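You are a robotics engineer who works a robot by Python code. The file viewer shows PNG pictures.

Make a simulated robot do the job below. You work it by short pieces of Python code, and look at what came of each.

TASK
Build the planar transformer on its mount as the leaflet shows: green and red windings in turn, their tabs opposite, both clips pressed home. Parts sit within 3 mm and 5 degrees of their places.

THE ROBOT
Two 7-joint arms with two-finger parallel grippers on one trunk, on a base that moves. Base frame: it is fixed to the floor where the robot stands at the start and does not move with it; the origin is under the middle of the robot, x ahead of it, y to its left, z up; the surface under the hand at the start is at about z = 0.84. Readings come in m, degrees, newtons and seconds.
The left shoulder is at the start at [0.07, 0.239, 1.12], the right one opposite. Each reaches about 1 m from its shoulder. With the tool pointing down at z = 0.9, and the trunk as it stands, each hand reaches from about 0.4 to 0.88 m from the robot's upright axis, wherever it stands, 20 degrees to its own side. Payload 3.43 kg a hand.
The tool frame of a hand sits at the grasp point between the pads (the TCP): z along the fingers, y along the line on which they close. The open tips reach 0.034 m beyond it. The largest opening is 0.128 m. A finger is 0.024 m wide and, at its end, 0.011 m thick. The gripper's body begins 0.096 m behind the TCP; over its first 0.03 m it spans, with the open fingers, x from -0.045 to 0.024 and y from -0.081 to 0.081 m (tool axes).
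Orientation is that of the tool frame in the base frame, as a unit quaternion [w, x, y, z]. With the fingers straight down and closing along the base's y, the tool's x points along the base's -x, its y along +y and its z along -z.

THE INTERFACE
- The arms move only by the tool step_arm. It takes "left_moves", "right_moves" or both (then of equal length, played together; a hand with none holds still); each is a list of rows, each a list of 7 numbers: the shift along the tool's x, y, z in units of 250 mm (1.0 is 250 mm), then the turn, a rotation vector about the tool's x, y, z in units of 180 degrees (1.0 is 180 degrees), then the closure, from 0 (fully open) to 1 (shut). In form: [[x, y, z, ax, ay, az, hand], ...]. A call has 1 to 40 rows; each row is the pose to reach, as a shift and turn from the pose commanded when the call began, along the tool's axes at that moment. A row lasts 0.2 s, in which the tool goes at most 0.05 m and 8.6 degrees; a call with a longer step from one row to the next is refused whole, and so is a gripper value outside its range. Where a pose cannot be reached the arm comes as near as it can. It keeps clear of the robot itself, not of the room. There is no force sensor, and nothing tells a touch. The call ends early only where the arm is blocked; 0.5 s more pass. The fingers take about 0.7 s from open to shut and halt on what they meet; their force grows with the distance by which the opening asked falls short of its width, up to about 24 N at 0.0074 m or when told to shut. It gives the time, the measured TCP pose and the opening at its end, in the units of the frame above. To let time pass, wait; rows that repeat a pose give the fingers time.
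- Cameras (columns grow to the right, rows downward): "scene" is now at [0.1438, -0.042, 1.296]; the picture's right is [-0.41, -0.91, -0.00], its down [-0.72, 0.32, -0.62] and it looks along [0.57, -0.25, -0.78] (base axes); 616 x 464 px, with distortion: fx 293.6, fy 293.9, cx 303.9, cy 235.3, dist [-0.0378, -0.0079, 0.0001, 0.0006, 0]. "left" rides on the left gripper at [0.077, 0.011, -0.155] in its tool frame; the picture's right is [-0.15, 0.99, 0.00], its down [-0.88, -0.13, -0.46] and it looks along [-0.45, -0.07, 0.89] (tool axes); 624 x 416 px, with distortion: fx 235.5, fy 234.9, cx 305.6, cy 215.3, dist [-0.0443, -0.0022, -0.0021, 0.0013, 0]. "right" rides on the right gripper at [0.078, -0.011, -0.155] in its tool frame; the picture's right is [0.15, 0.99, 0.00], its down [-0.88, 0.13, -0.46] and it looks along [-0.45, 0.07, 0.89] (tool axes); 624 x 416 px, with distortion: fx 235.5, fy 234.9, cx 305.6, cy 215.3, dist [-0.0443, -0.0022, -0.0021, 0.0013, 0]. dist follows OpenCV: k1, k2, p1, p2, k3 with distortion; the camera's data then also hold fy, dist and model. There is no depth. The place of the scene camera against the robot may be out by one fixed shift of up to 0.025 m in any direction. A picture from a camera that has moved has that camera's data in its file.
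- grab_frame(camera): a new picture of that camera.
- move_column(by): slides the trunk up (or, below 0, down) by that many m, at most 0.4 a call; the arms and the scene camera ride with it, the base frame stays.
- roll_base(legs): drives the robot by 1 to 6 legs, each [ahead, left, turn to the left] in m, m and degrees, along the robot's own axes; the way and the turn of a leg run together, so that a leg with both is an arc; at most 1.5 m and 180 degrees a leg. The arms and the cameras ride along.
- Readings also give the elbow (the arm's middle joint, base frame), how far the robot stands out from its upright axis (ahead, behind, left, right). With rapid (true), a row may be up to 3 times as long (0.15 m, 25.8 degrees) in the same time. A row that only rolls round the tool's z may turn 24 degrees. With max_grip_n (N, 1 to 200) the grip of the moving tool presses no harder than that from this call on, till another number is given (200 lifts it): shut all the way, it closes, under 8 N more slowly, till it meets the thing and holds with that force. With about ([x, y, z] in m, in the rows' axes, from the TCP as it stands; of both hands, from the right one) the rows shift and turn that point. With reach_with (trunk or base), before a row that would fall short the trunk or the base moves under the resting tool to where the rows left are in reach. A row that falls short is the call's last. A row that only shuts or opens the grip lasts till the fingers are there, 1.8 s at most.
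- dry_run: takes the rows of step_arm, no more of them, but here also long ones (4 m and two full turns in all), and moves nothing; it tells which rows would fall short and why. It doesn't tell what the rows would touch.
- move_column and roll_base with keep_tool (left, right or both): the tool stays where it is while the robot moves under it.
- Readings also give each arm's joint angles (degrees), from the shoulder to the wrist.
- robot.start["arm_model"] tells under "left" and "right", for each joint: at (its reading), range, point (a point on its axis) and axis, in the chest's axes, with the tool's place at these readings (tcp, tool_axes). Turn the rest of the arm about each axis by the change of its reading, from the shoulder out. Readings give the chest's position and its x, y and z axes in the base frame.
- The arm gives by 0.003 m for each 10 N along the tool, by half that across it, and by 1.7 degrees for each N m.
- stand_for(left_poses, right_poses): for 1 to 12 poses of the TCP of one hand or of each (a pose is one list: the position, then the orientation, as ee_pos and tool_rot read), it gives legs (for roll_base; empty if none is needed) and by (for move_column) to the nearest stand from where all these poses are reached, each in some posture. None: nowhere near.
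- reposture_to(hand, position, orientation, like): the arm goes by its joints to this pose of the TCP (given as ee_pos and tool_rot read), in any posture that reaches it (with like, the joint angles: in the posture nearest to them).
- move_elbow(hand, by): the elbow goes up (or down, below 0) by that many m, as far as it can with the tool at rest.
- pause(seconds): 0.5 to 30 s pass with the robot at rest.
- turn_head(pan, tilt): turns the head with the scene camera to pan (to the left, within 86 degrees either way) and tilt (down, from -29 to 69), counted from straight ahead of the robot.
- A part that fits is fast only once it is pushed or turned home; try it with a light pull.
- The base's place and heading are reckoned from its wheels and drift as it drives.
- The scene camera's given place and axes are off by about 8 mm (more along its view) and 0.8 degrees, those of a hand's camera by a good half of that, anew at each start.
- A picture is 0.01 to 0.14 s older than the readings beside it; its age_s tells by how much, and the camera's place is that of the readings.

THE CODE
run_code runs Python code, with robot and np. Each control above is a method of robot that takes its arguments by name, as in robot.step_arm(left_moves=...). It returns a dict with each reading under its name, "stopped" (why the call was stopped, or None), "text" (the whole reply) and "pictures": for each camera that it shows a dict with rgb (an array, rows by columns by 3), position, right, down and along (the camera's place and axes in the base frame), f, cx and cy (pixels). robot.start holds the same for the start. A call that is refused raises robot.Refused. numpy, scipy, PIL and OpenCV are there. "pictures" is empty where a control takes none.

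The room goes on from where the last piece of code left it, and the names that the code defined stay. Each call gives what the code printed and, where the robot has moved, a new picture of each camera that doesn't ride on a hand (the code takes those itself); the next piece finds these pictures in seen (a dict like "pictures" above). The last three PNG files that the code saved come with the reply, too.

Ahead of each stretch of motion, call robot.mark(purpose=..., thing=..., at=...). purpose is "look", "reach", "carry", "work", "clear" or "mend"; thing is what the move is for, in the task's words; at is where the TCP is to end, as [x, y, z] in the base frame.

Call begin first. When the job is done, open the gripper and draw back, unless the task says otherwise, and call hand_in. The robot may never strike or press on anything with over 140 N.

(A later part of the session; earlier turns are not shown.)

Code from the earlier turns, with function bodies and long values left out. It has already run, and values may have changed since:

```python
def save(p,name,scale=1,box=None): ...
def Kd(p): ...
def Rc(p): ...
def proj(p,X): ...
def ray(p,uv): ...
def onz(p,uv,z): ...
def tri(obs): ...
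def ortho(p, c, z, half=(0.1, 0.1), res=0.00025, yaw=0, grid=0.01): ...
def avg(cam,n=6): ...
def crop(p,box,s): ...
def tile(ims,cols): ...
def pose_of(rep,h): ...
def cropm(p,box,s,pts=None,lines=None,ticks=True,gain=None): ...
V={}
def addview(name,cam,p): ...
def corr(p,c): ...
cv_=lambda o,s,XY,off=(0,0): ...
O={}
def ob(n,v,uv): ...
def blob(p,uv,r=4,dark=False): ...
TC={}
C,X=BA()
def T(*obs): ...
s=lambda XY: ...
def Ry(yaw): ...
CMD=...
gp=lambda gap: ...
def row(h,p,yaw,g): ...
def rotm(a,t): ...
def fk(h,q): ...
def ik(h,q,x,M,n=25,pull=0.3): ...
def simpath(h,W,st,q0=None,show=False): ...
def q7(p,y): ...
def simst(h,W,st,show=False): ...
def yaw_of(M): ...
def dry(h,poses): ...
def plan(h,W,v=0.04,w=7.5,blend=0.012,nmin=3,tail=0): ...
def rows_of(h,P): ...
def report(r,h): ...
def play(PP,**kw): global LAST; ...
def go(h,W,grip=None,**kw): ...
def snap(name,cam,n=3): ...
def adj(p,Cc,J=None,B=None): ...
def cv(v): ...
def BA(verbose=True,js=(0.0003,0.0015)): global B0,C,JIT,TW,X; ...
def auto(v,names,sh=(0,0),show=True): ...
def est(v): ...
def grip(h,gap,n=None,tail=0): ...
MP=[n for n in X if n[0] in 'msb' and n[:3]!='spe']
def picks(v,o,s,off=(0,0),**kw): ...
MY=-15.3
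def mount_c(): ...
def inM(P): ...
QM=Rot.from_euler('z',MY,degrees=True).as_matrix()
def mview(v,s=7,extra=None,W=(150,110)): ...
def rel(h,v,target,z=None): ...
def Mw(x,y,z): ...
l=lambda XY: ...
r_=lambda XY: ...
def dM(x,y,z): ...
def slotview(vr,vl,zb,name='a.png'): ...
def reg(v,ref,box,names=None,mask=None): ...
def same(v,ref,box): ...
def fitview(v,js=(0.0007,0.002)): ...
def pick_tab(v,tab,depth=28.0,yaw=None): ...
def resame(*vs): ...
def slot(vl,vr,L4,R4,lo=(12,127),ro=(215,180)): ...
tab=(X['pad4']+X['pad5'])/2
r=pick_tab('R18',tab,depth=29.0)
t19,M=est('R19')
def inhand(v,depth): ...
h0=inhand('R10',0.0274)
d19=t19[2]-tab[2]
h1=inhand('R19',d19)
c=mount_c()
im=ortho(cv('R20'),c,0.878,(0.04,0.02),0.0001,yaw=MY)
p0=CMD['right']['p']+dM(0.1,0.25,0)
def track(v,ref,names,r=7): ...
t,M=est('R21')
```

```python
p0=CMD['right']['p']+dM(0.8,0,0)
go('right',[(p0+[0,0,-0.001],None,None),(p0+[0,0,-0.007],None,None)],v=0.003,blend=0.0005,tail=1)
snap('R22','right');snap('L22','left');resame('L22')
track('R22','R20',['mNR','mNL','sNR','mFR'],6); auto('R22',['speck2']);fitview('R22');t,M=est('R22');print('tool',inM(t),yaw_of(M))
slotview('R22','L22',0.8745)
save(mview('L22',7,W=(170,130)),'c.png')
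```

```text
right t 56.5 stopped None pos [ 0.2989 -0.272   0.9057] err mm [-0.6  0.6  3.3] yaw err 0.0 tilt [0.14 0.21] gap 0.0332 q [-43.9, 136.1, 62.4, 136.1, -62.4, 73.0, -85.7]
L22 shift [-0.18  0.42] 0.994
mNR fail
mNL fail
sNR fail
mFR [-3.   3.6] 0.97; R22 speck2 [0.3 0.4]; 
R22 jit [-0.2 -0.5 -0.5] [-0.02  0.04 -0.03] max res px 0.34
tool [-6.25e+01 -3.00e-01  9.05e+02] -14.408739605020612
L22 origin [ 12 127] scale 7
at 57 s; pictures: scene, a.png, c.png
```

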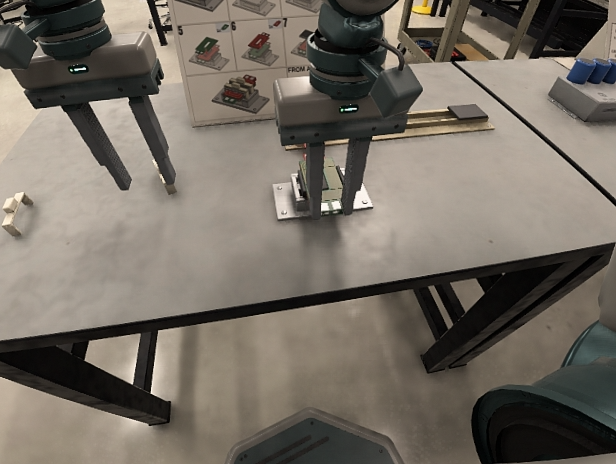

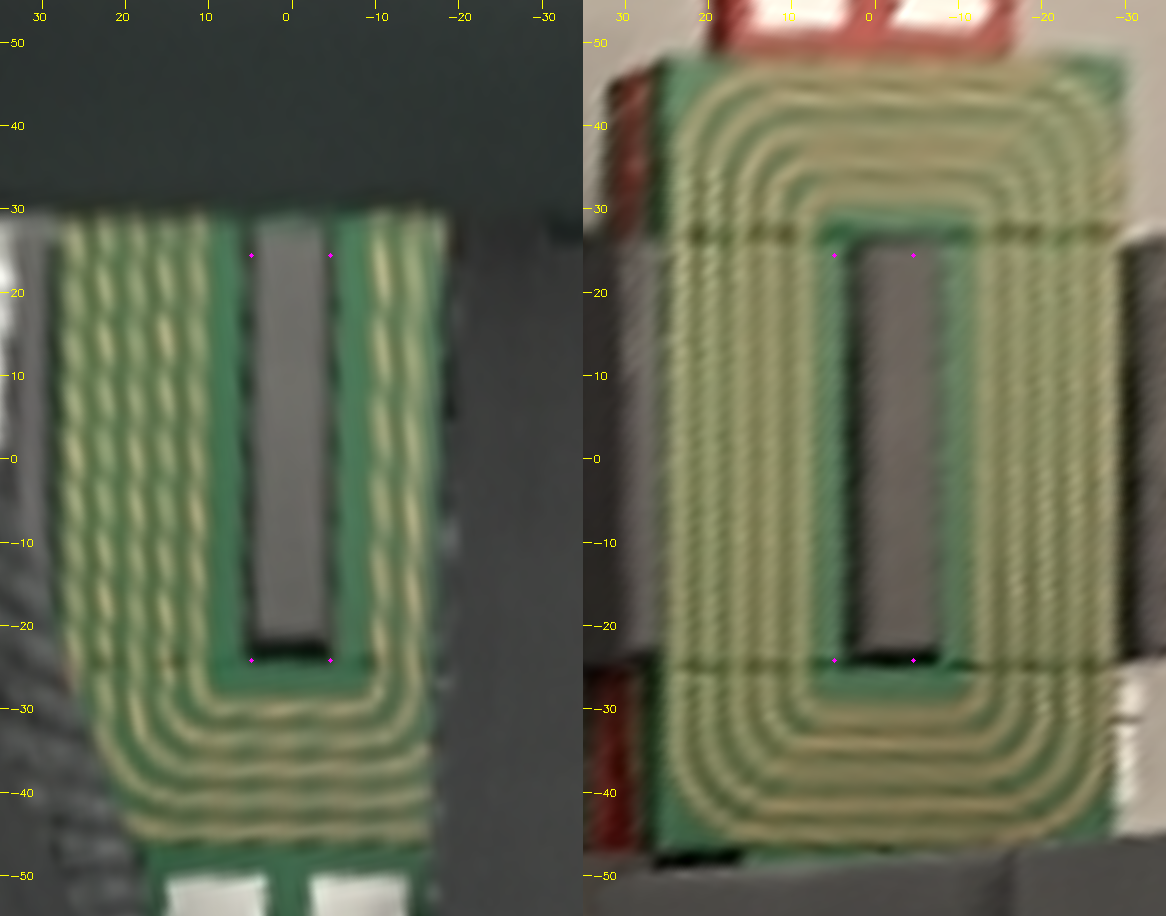

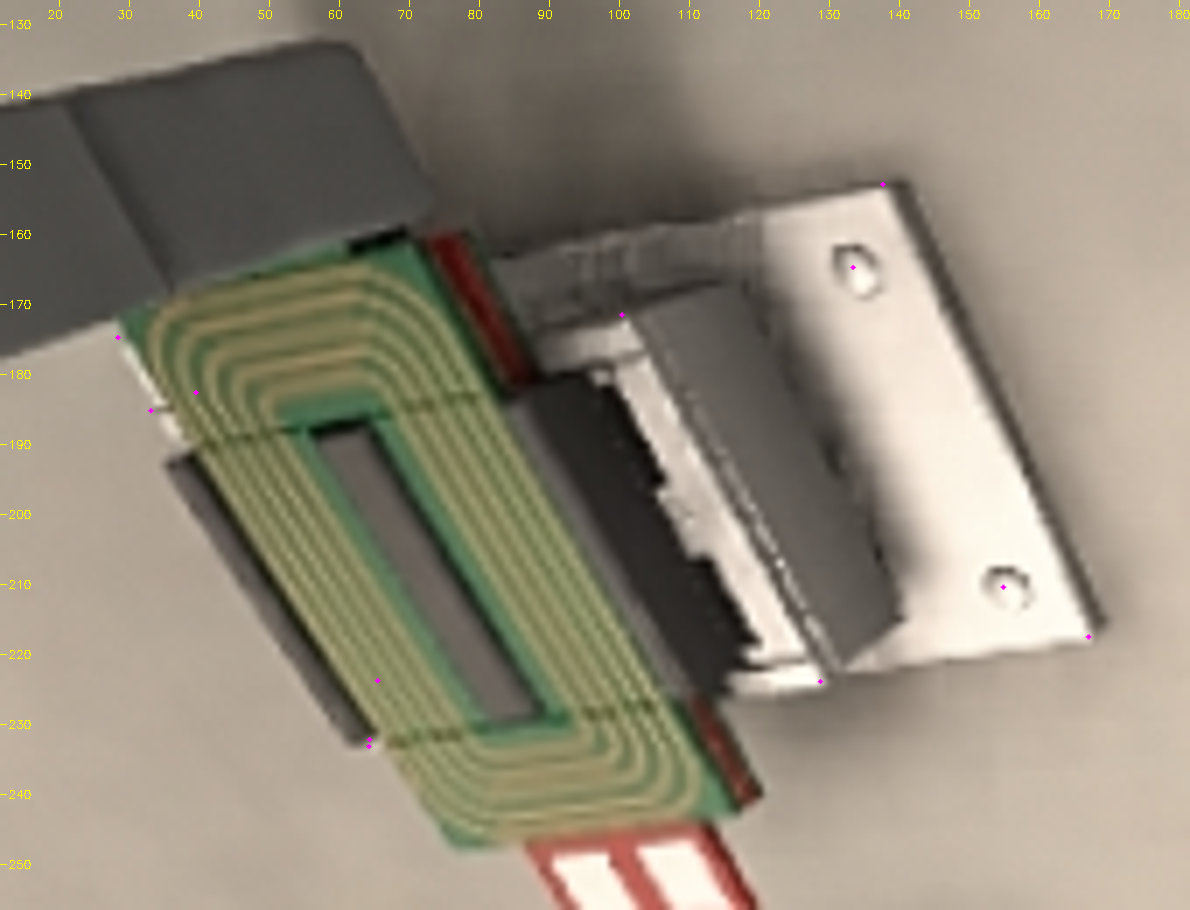

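```python
robot.mark(purpose='clear',thing='green winding',at=(CMD['right']['p']+[0,0,0.035]).tolist())
grip('right',0.05)
p0=CMD['right']['p']
tab=(X['pad0']+X['pad1'])/2; tg=tab+dM(-4,0,0); tg[2]=0.902; pc=tg+[-0.0005,0,0.001]
robot.mark(purpose='reach',thing='red winding',at=tg.tolist())
go('right',[(p0+[0,0,0.038],None,None),(pc+[0,0,0.036],-15.4,None),(pc,None,None)],v=0.035,blend=0.009)
snap('R23','right');snap('L23','left');snap('S23','scene');resame('L23')
auto('R23',['pad0','pad1']);fitview('R23'); t,M=est('R23'); print(inM(t),yaw_of(M),inM(tab))
save(ortho(cv('R23'),tab+QM@[0.04,0,0],tab[2],(0.07,0.05),0.00016,yaw=MY),'a.png')
save(mview('L23',6,W=(170,150)),'c.png'); save(V['R23'],'r.png',2)
```

```text
right t 57.5 stopped None pos [ 0.2989 -0.2712  0.9041] err mm [-0.6  1.4  1.7] yaw err -0.0 tilt [0.03 0.23] gap 0.0501 q [-44.0, 136.2, 62.2, 136.2, -62.7, 72.8, -85.6]
right t 59.7 stopped None pos [ 0.4672 -0.3296  0.9034] err mm [-1.3  0.4  0.4] yaw err 0.23 tilt [-0.23  0.03] gap 0.0501 q [-52.7, 137.3, 59.5, 106.6, -65.3, 80.1, -110.5]
L23 shift [0.11 0.19] 0.991
R23 pad0 [-0.6 -0.4]; R23 pad1 [-0.5 -0.2]; 
R23 jit [0.2 0.3 0.1] [ 0.03 -0.02  0.01] max res px 0.09
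[114.6 -11.  905.8] -15.337590301441663 [121.2 -10.3 856.2]
L23 origin [ 12 117] scale 6
at 60 s; pictures: scene, a.png, c.png, r.png
```

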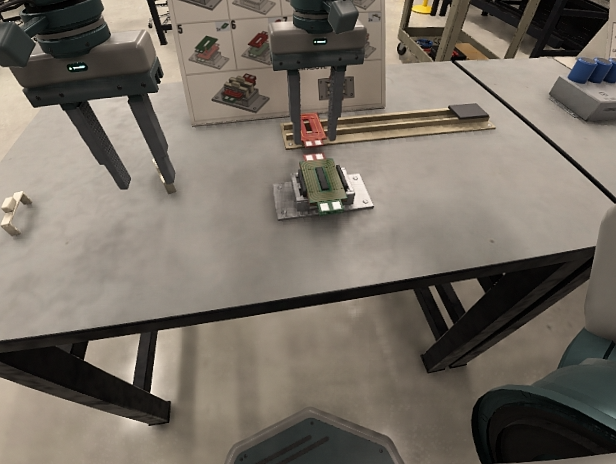

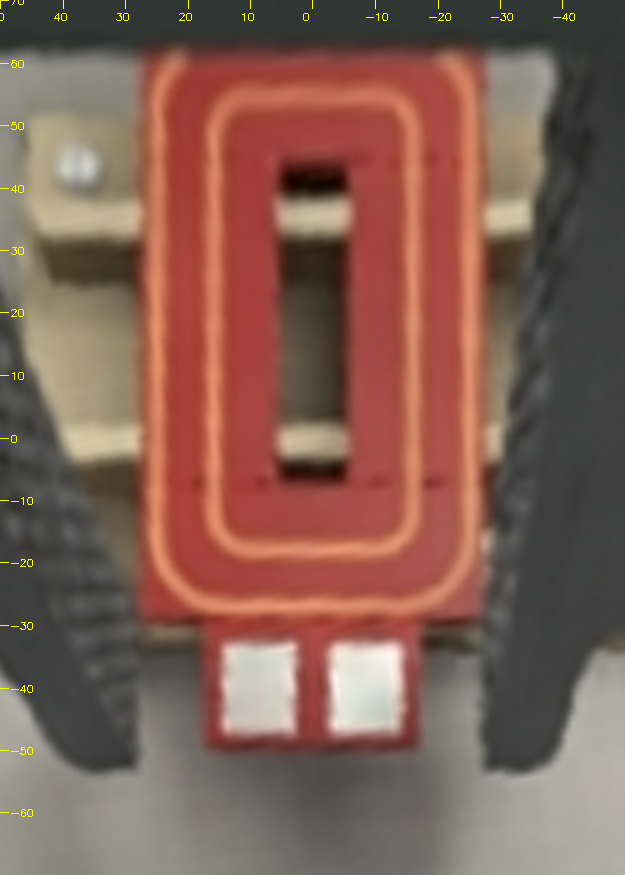

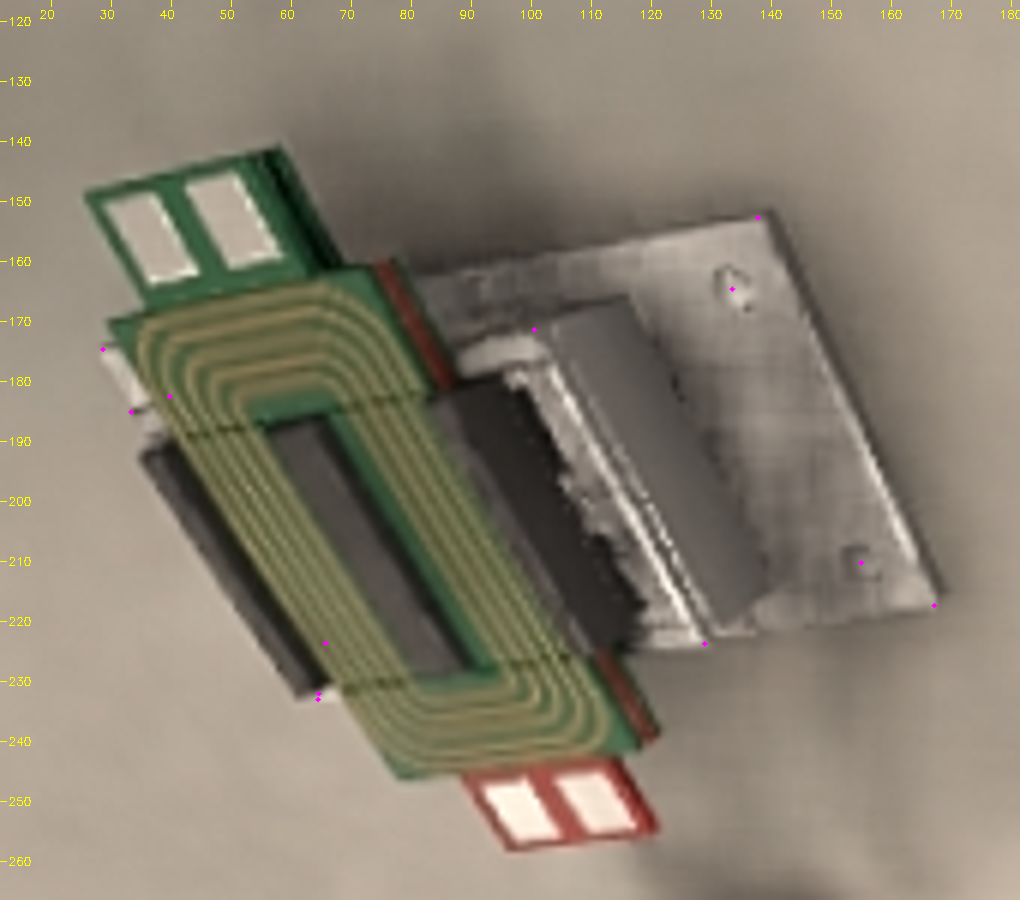

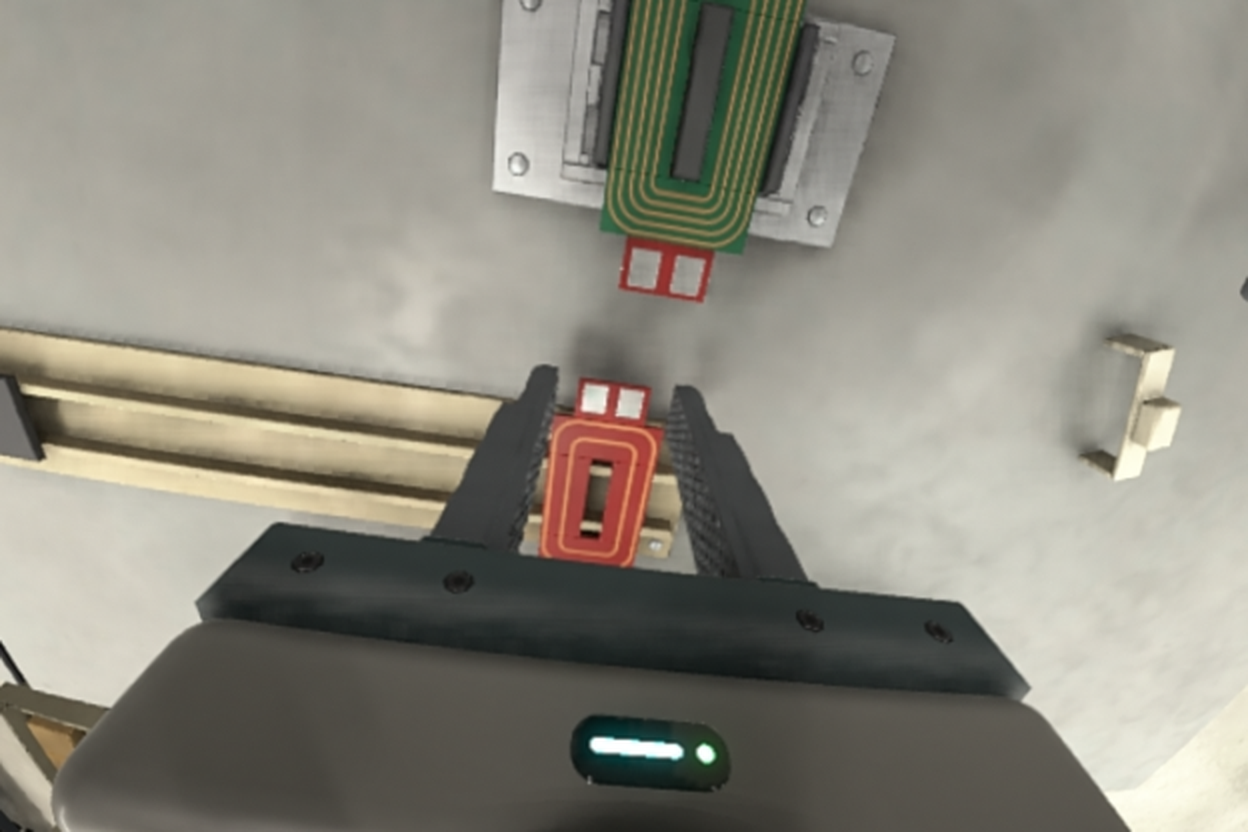

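```python
picks('R23',(0,0),2,mFR=(493,190),mFL=(831,248),mNL=(896,35),sFR=(518,164),sFL=(816,215),sNL=(862,63))
fitview('R23'); t,M=est('R23'); print(inM(t),yaw_of(M))
THING='red winding'
r=pick_tab('R23',tab,depth=28.8)
snap('R24','right')
d24=(np.mean([pose_of(r,'right')[0][2]-0.0007,est('R24')[0][2]-0.0005]))-tab[2]; h2=inhand('R24',d24); h15=inhand('R15',0.0285); print(d24,h2,h15)
p0=CMD['right']['p']; pc=V['R16']['cmd']['p']+dM(-(h2[0]-h15[0]),(h2[1]-h15[1]),0); pc[2]=0.912+(d24-0.0285); yw=V['R16']['cmd']['yaw']
W=[(p0+[0,0,0.018],None,None),(p0+dM(-5,-15,50),-45,None),(pc+dM(0,-8,22),-170,None),(pc+[0,0,0.014],yw,None),(pc,None,None)]
P=plan('right',W,v=0.03,w=8.2,blend=0.008,tail=1); print(len(P))
dr=robot.dry_run(right_moves=rows_of('right',P))['text']; print(dr)
if 0.029<r['right_finger_gap']<0.037 and 'every row' in dr:
    robot.mark(purpose='carry',thing='red winding',at=pc.tolist())
    play({'right':P})
    snap('R25','right');snap('L25','left');resame('L25')
    save(mview('L25',8,W=(170,130)),'b.png'); save(cropm(V['R25'],(215,180,385,295),8,pts=proj(cv('R25'),[X[n] for n in MP])),'a.png')
```

```text
R23 jit [ 1.1  0.2 -1.7] [ 0.03 -0.05 -0.01] max res px 0.76
[115.5 -10.9 904.1] -15.35689945461478
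right t 61.0 stopped None pos [ 0.4691 -0.3291  0.8849] err mm [-1.2  0.8  1. ] yaw err 0.17 tilt [-0.23  0.03] gap 0.0501 q [-54.0, 137.3, 58.5, 107.3, -66.8, 78.1, -110.0]
right t 62.2 stopped None pos [ 0.469  -0.3286  0.8846] err mm [-1.3  1.3  0.7] yaw err 0.17 tilt [-0.23  0.03] gap 0.0332 q [-54.1, 137.3, 58.5, 107.3, -66.7, 78.0, -110.1]
0.02753236348748278 [-4.50441868  0.46164539 27.53236349] [-4.3037781   0.36223614 28.5       ]
26
every row is in reach
right t 67.8 stopped None pos [ 0.4182 -0.3036  0.9116] err mm [-0.5  1.2  0.6] yaw err 0.17 tilt [0.02 0.11] gap 0.0332 q [-41.9, 140.8, 48.9, 115.9, -59.4, 70.7, 73.7]
L25 shift [0.11 0.18] 0.991
L25 origin [ 12 127] scale 8
at 68 s; pictures: scene, b.png, a.png
```

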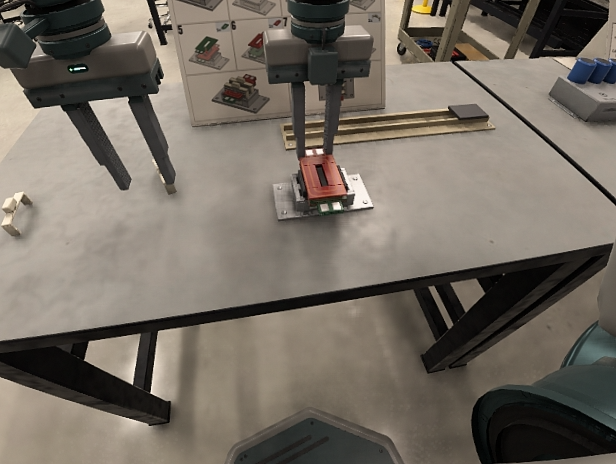

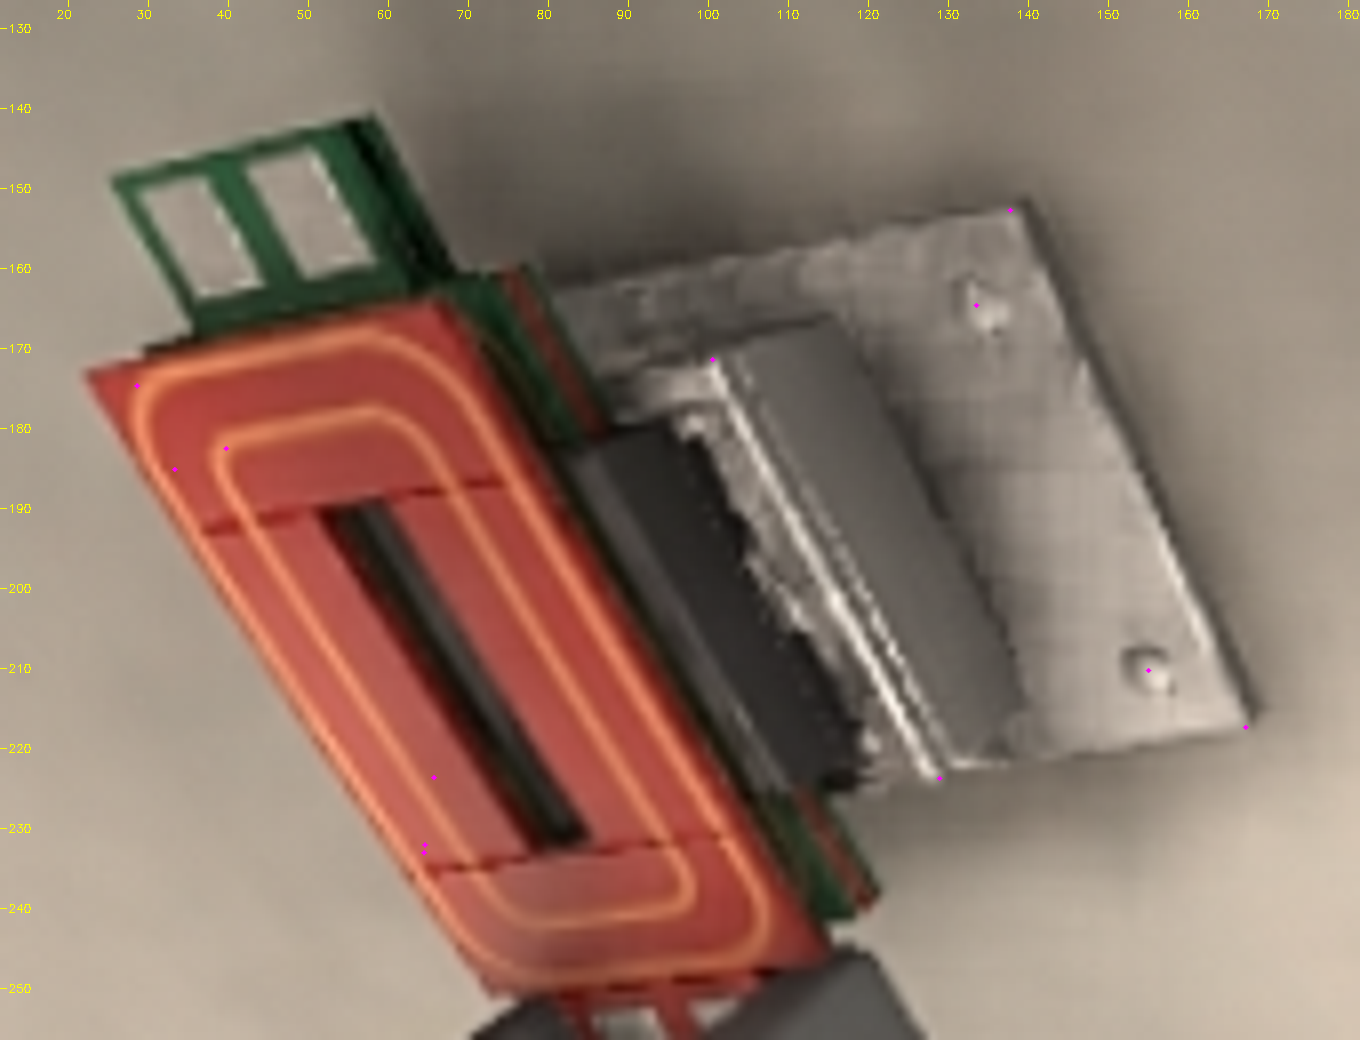

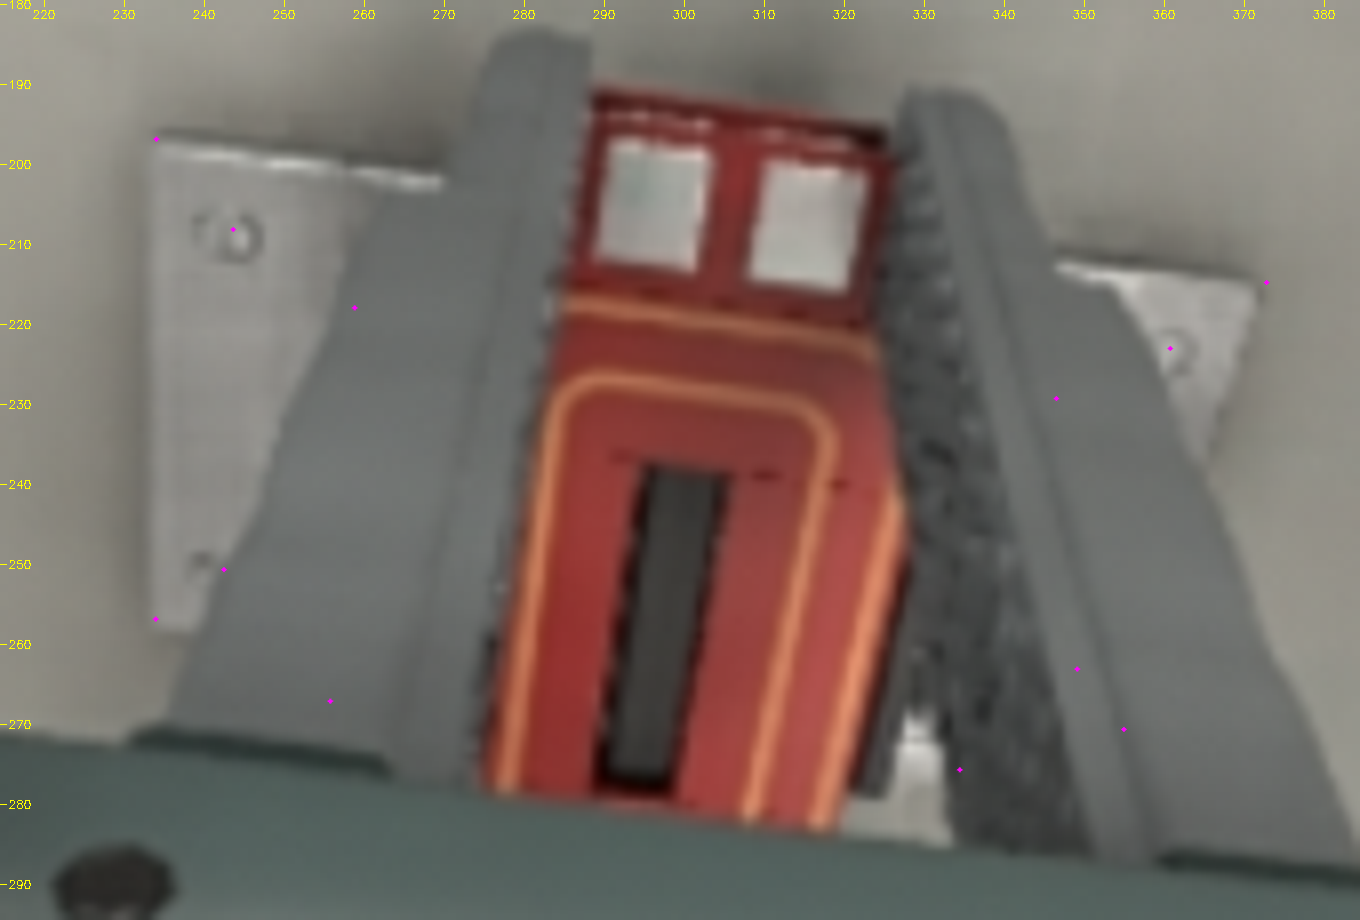

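```python
picks('R25',(215,180),8,mFL=(156,141),mFR=(1261,283),sFL=(228,235),sFR=(1169,353),mNL=(149,627))
fitview('R25')
slot('L25','R25',[(318,509),(385,497),(527,855),(594,843)],[(673,805),(586,797),(733,474),(641,463)])
t,M=est('R25');print('tool',inM(t),yaw_of(M))
slotview('R25','L25',0.8832)
save(cropm(V['R25'],(265,215,345,290),12,gain=(0,130)),'b.png')
```

```text
R25 jit [ 0.1 -0.2 -0.3] [-0.07 -0.05 -0.  ] max res px 0.47
[-25.3  -3.6 883.7] [array([-0.6, -0.1]), array([-0.2, -0.4])]
[-25.3   7.6 884.2] [array([-0.5, -0.1]), array([-0.2, -0.3])]
[ 25.4  -4.3 883.9] [array([0.1, 0. ]), array([0.1, 0.1])]
[ 25.2   6.5 883.6] [array([0.1, 0. ]), array([0.1, 0.1])]
centre [-8.8817842e-16  1.5500000e+00  8.8385000e+02]
tool [ 61.4   1.1 911.2] 164.15948717681326
at 68 s; pictures: a.png, b.png
```

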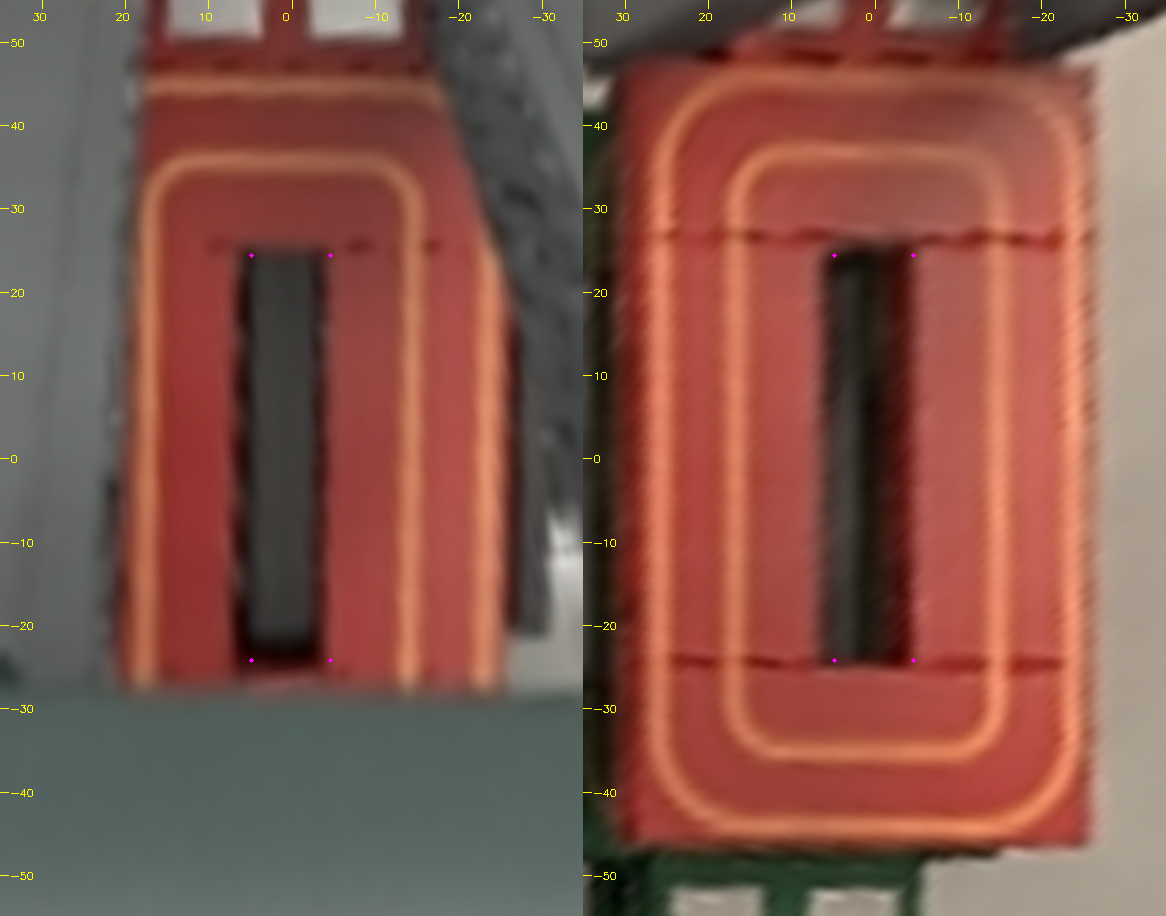

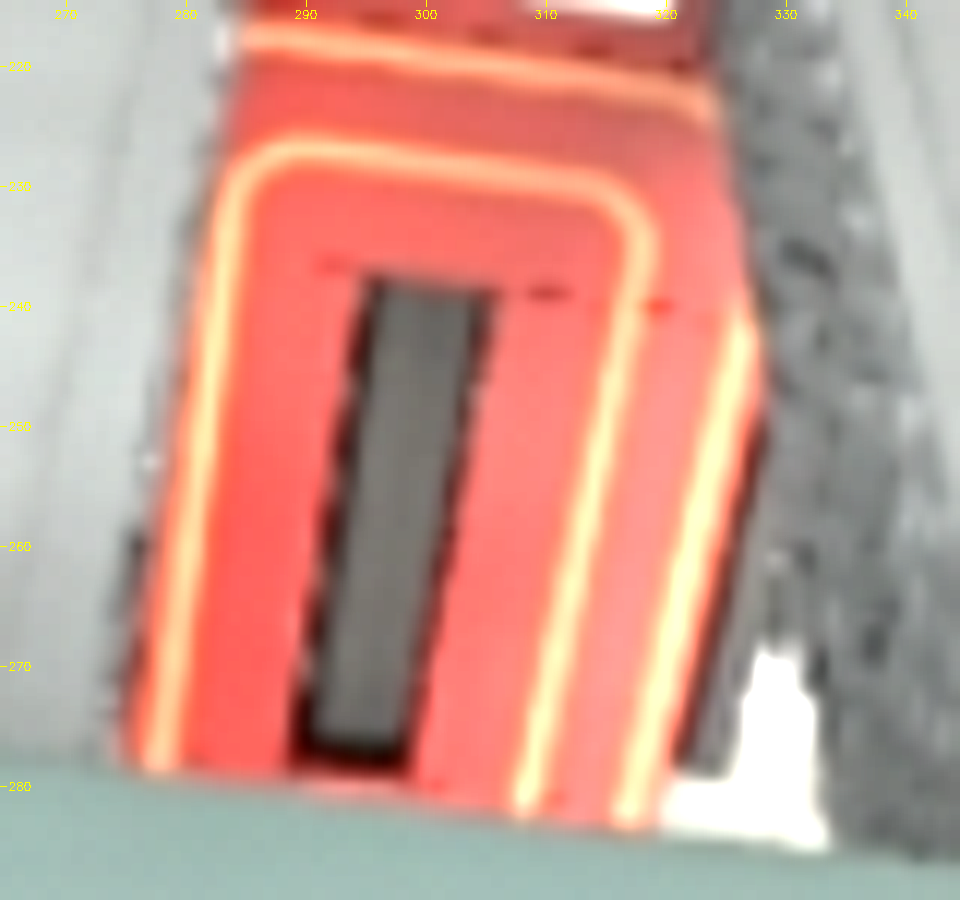

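```python
p0=CMD['right']['p']+dM(0.2,-0.35,0)
robot.mark(purpose='carry',thing='red winding',at=(p0+[0,0,-0.0063]).tolist())
go('right',[(p0+[0,0,-0.002],CMD['right']['yaw']+0.5,None),(p0+[0,0,-0.0063],None,None)],v=0.002,blend=0.0005,tail=1)
snap('R26','right');snap('L26','left');resame('L26')
track('R26','R25',['mFL','mFR','sFL','sFR'],7);fitview('R26');t,M=est('R26');print('tool',inM(t),yaw_of(M))
slotview('R26','L26',0.878)
save(mview('L26',7,W=(170,140)),'c.png')
```

```text
right t 69.2 stopped None pos [ 0.4183 -0.3028  0.9096] err mm [-0.5  2.4  4.9] yaw err 0.13 tilt [-0.08  0.24] gap 0.0332 q [-42.2, 140.8, 48.8, 115.9, -59.5, 70.3, 73.1]
L26 shift [0.1  0.17] 0.995
mFL [-1.3  0.6] 0.95; mFR [0.9 2.3] 0.96; sFL [-0.7  0.9] 0.78; sFR [1.  1.4] 0.98; R26 jit [ 0.5 -0.5 -0.4] [-0.06 -0.06  0.02] max res px 0.5
tool [ 61.    1.3 907.7] 164.65545162245118
L26 origin [ 12 122] scale 7
at 69 s; pictures: scene, a.png, c.png
```

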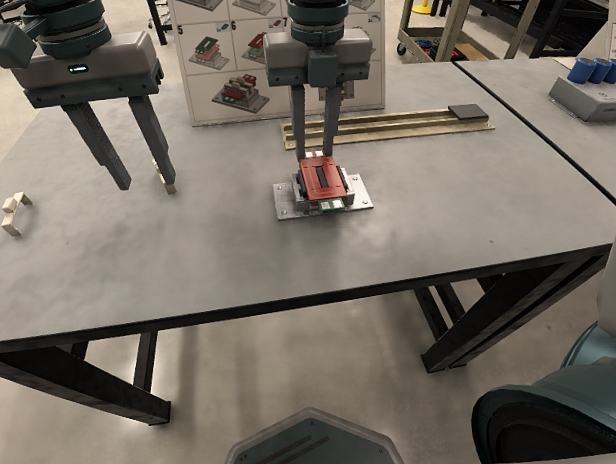

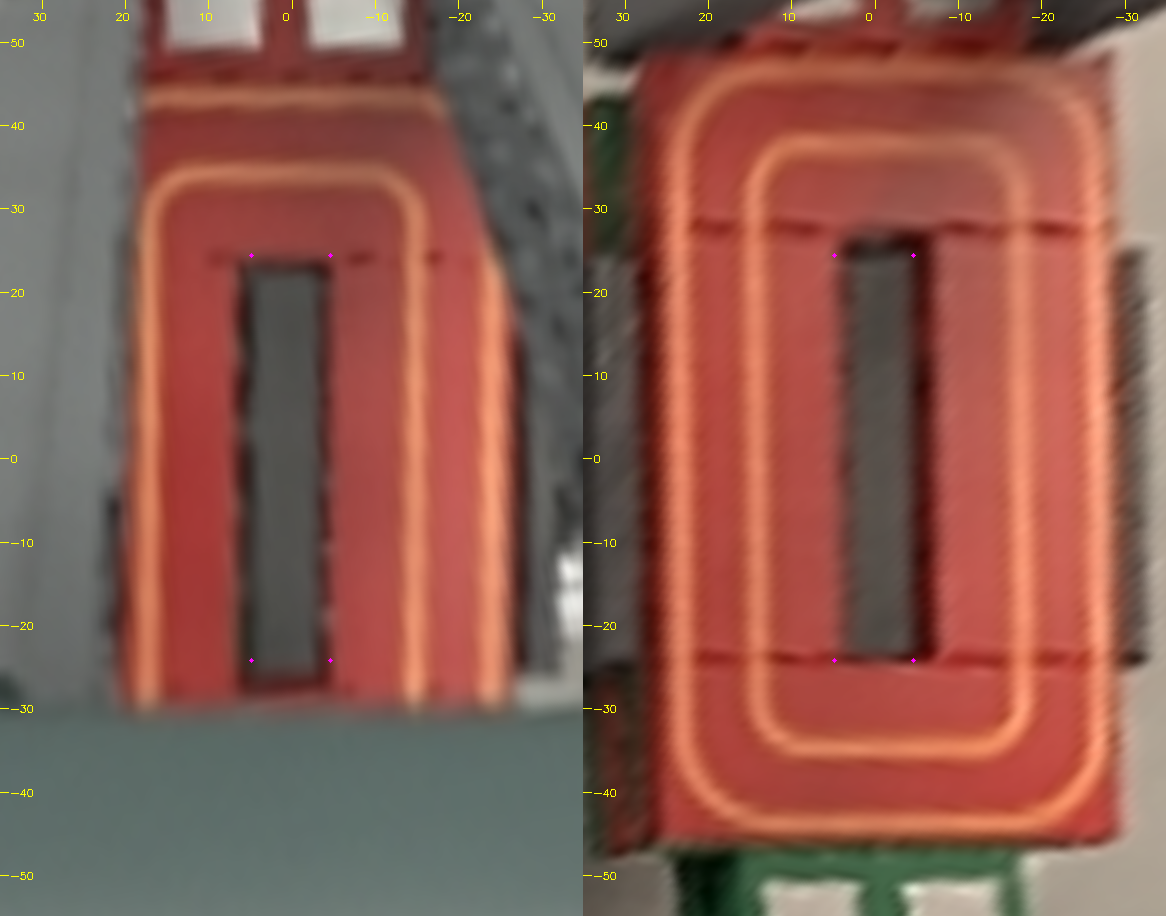

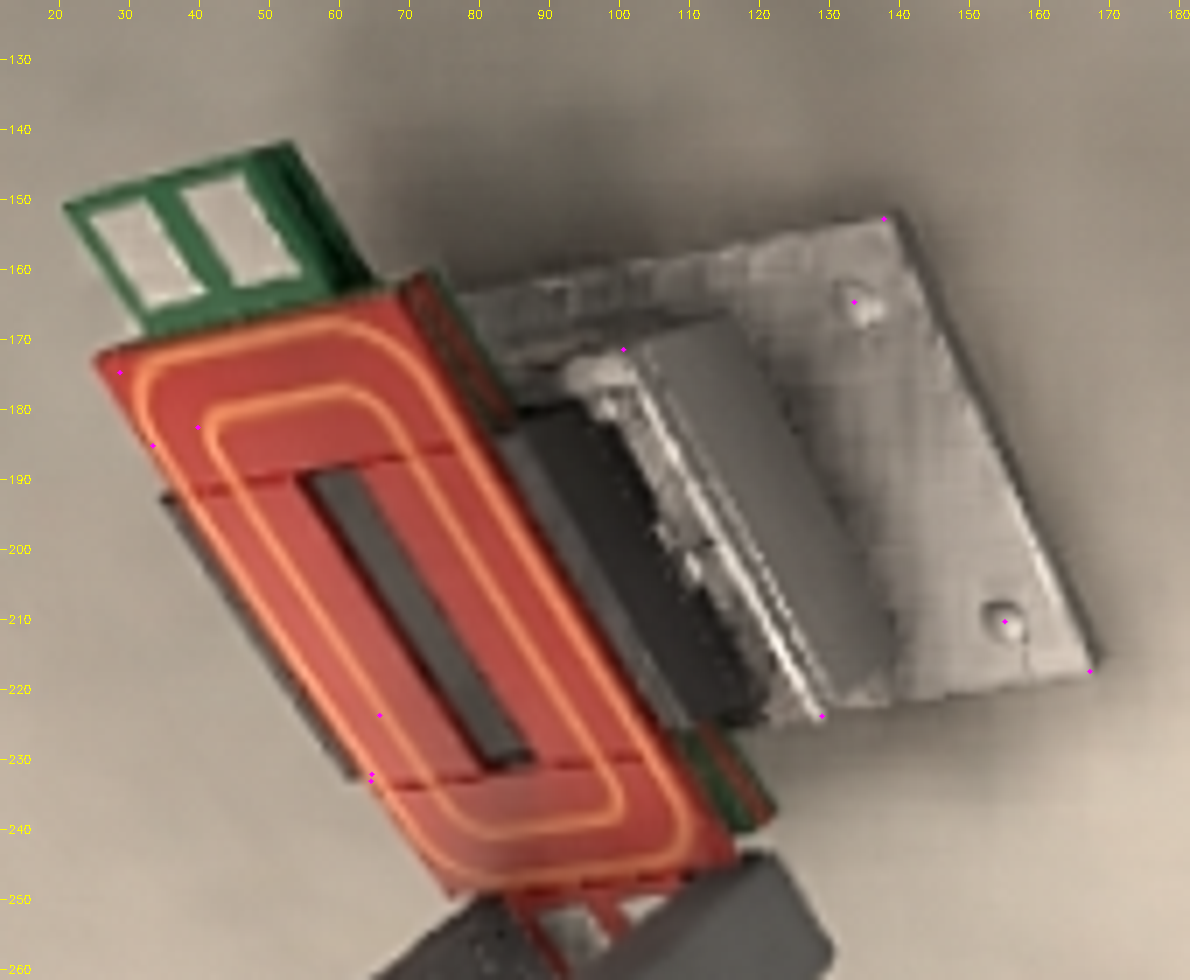

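```python
snap('S26','scene')
# heights of the seated tabs, from earlier pairs
def tpad(obs,r=6):
    o=[(cv(v),blob(V[v],uv,r)) for v,uv in obs]; x,e=tri(o); return inM(x),e
for P_ in ([58,8.5,872],[58,-8.5,872]):
    w=Mw(*P_); print('red1',tpad([(v,proj(cv(v),w)[0]) for v in('L23','R23','S23')],7))
for P_ in ([-58,8.5,874],[-58,-8.5,874]):
    w=Mw(*P_); print('green2',tpad([(v,proj(cv(v),w)[0]) for v in('L23','S23')],7))
for P_ in ([-58,8.5,870],[-58,-8.5,870]):
    w=Mw(*P_); print('green1',tpad([(v,proj(cv(v),w)[0]) for v in('L18','S18')],7))
t,M=est('R26'); tips=np.array([[x,y,0.034] for x in(-.0116,.0116) for y in(-.0166,.0166,-.0276,.0276)])@M.T+t
save(tile([cropm(V[v],(50,205,150,290),9,pts=proj(cv(v),tips) if v=='L26' else None) for v in('L25','L26')],2),'a.png')
save(tile([cropm(V[v],(275,130,375,225),8,pts=proj(cv(v),tips) if v=='S26' else None) for v in('S23','S26')],2),'b.png')
print(robot.grab_frame(camera='right')['pictures']['right']['position']-V['R26']['position'])
```

```text
red1 (array([ 58.1,   9.7, 872.6]), [array([0.1, 0.3]), array([-1. , -0.9]), array([-0.6, -0.1])])
red1 (array([ 57.8,  -7.3, 872.7]), [array([0.1, 0.1]), array([-0.6, -0.5]), array([-0.3, -0. ])])
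green2 (array([-57.7,   8.6, 873.7]), [array([ 0.1, -0.1]), array([ 0. , -0.1])])
green2 (array([-57.3,  -8.9, 873.2]), [array([ 0.1, -0.1]), array([ 0. , -0.1])])
green1 (array([-58. ,   8.3, 868.6]), [array([ 0., -0.]), array([ 0., -0.])])
green1 (array([-57.9,  -8.8, 868.5]), [array([ 0.1, -0.1]), array([ 0. , -0.1])])
[0. 0. 0.]
at 69 s; pictures: a.png, b.png
```

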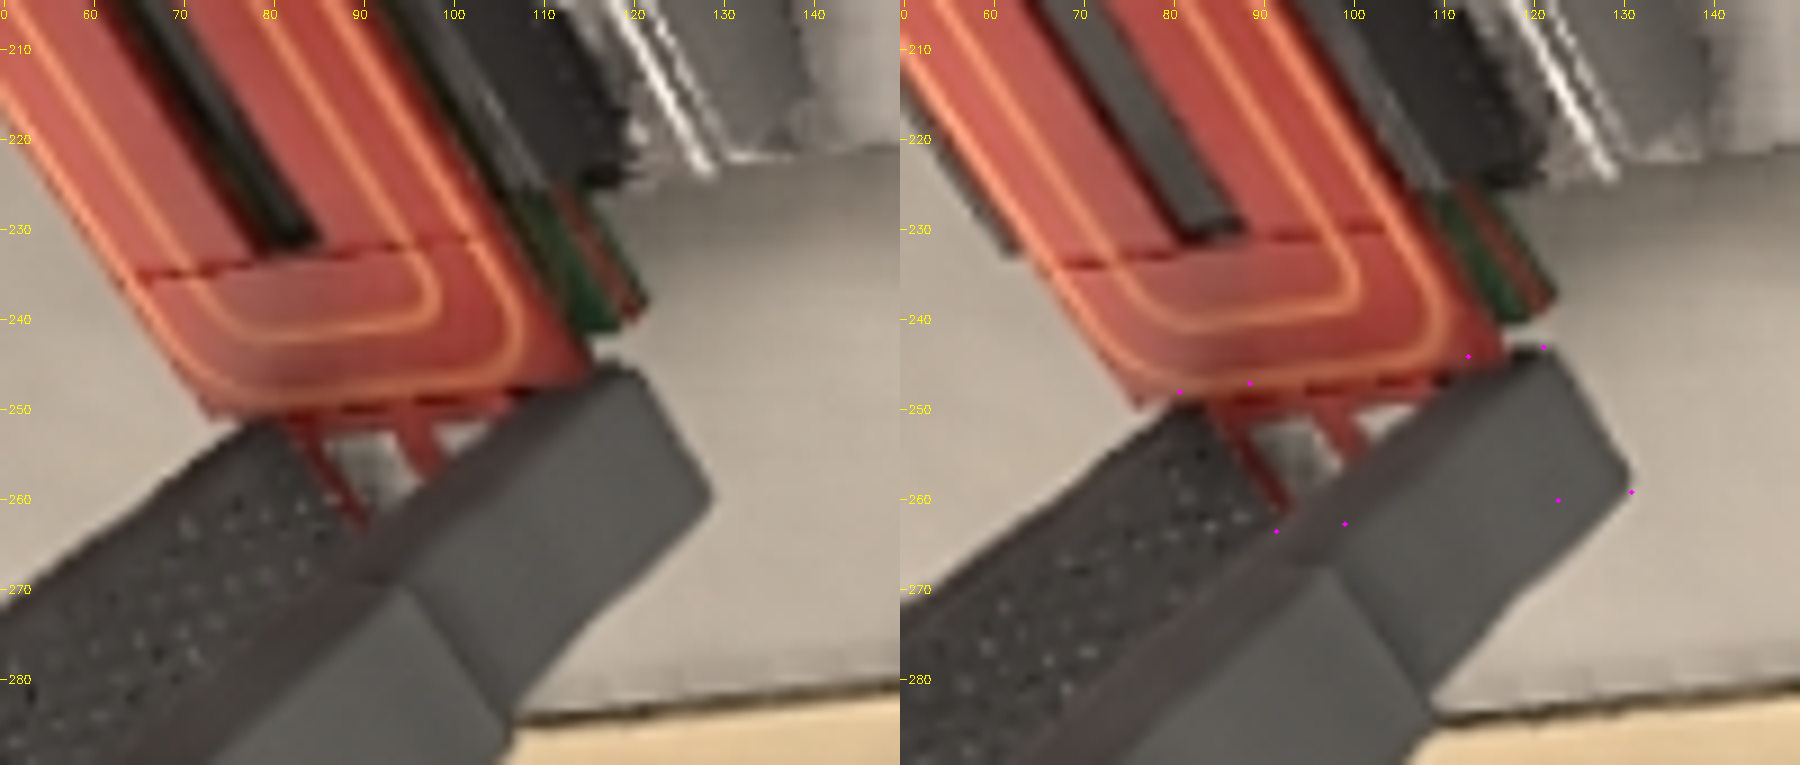

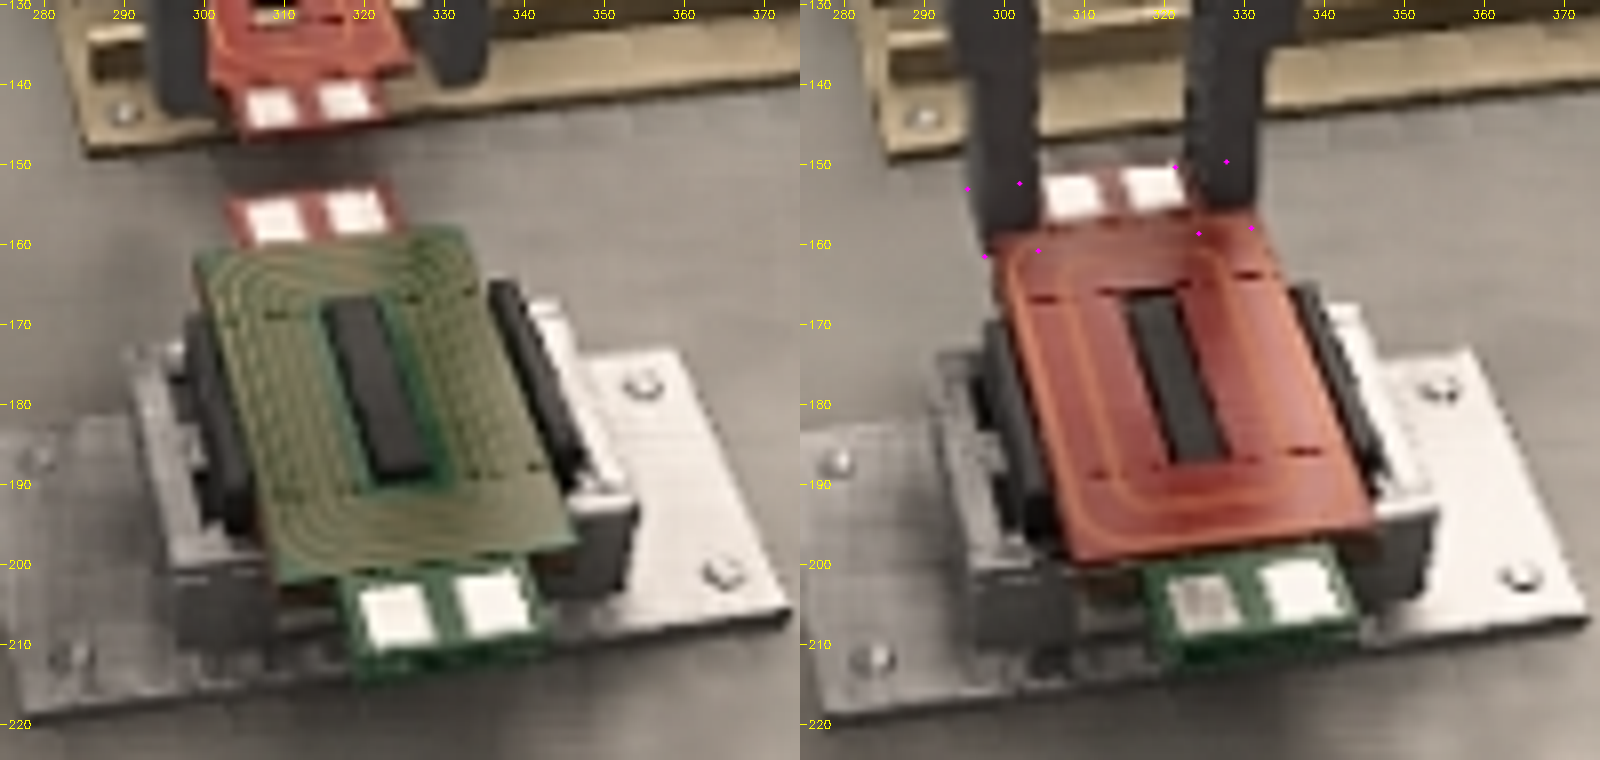

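```python
p0=CMD['right']['p']
robot.mark(purpose='mend',thing='red winding',at=(p0+[0,0,0.0045]).tolist())
go('right',[(p0+dM(0,-0.2,4.2),None,None)],v=0.004,blend=0.0005,nmin=2,tail=1)
snap('R27','right');snap('L27','left');resame('L27')
track('R27','R25',['mFL','mFR','sFL','sFR'],7);fitview('R27');t,M=est('R27');print('tool',inM(t),yaw_of(M))
slotview('R27','L27',0.881)
save(mview('L27',7,W=(170,140)),'c.png');save(cropm(V['R27'],(265,215,345,290),12,gain=(0,130)),'b.png')
```

```text
right t 70.3 stopped None pos [ 0.4182 -0.3048  0.9102] err mm [-0.5  0.6  1.3] yaw err 0.01 tilt [-0.1   0.13] gap 0.0332 q [-42.0, 140.9, 48.7, 115.9, -59.5, 70.4, 73.2]
L27 shift [0.12 0.12] 0.994
mFL [-1.   0.3] 0.95; mFR [0.  1.7] 0.98; sFL [-0.2  0.1] 0.77; sFR [0.2 0.7] 0.98; R27 jit [ 0.   0.2 -0. ] [ 0.01  0.   -0.05] max res px 0.52
tool [6.160e+01 8.000e-01 9.098e+02] 164.68486173636546
L27 origin [ 12 122] scale 7
at 70 s; pictures: scene, a.png, c.png, b.png
```

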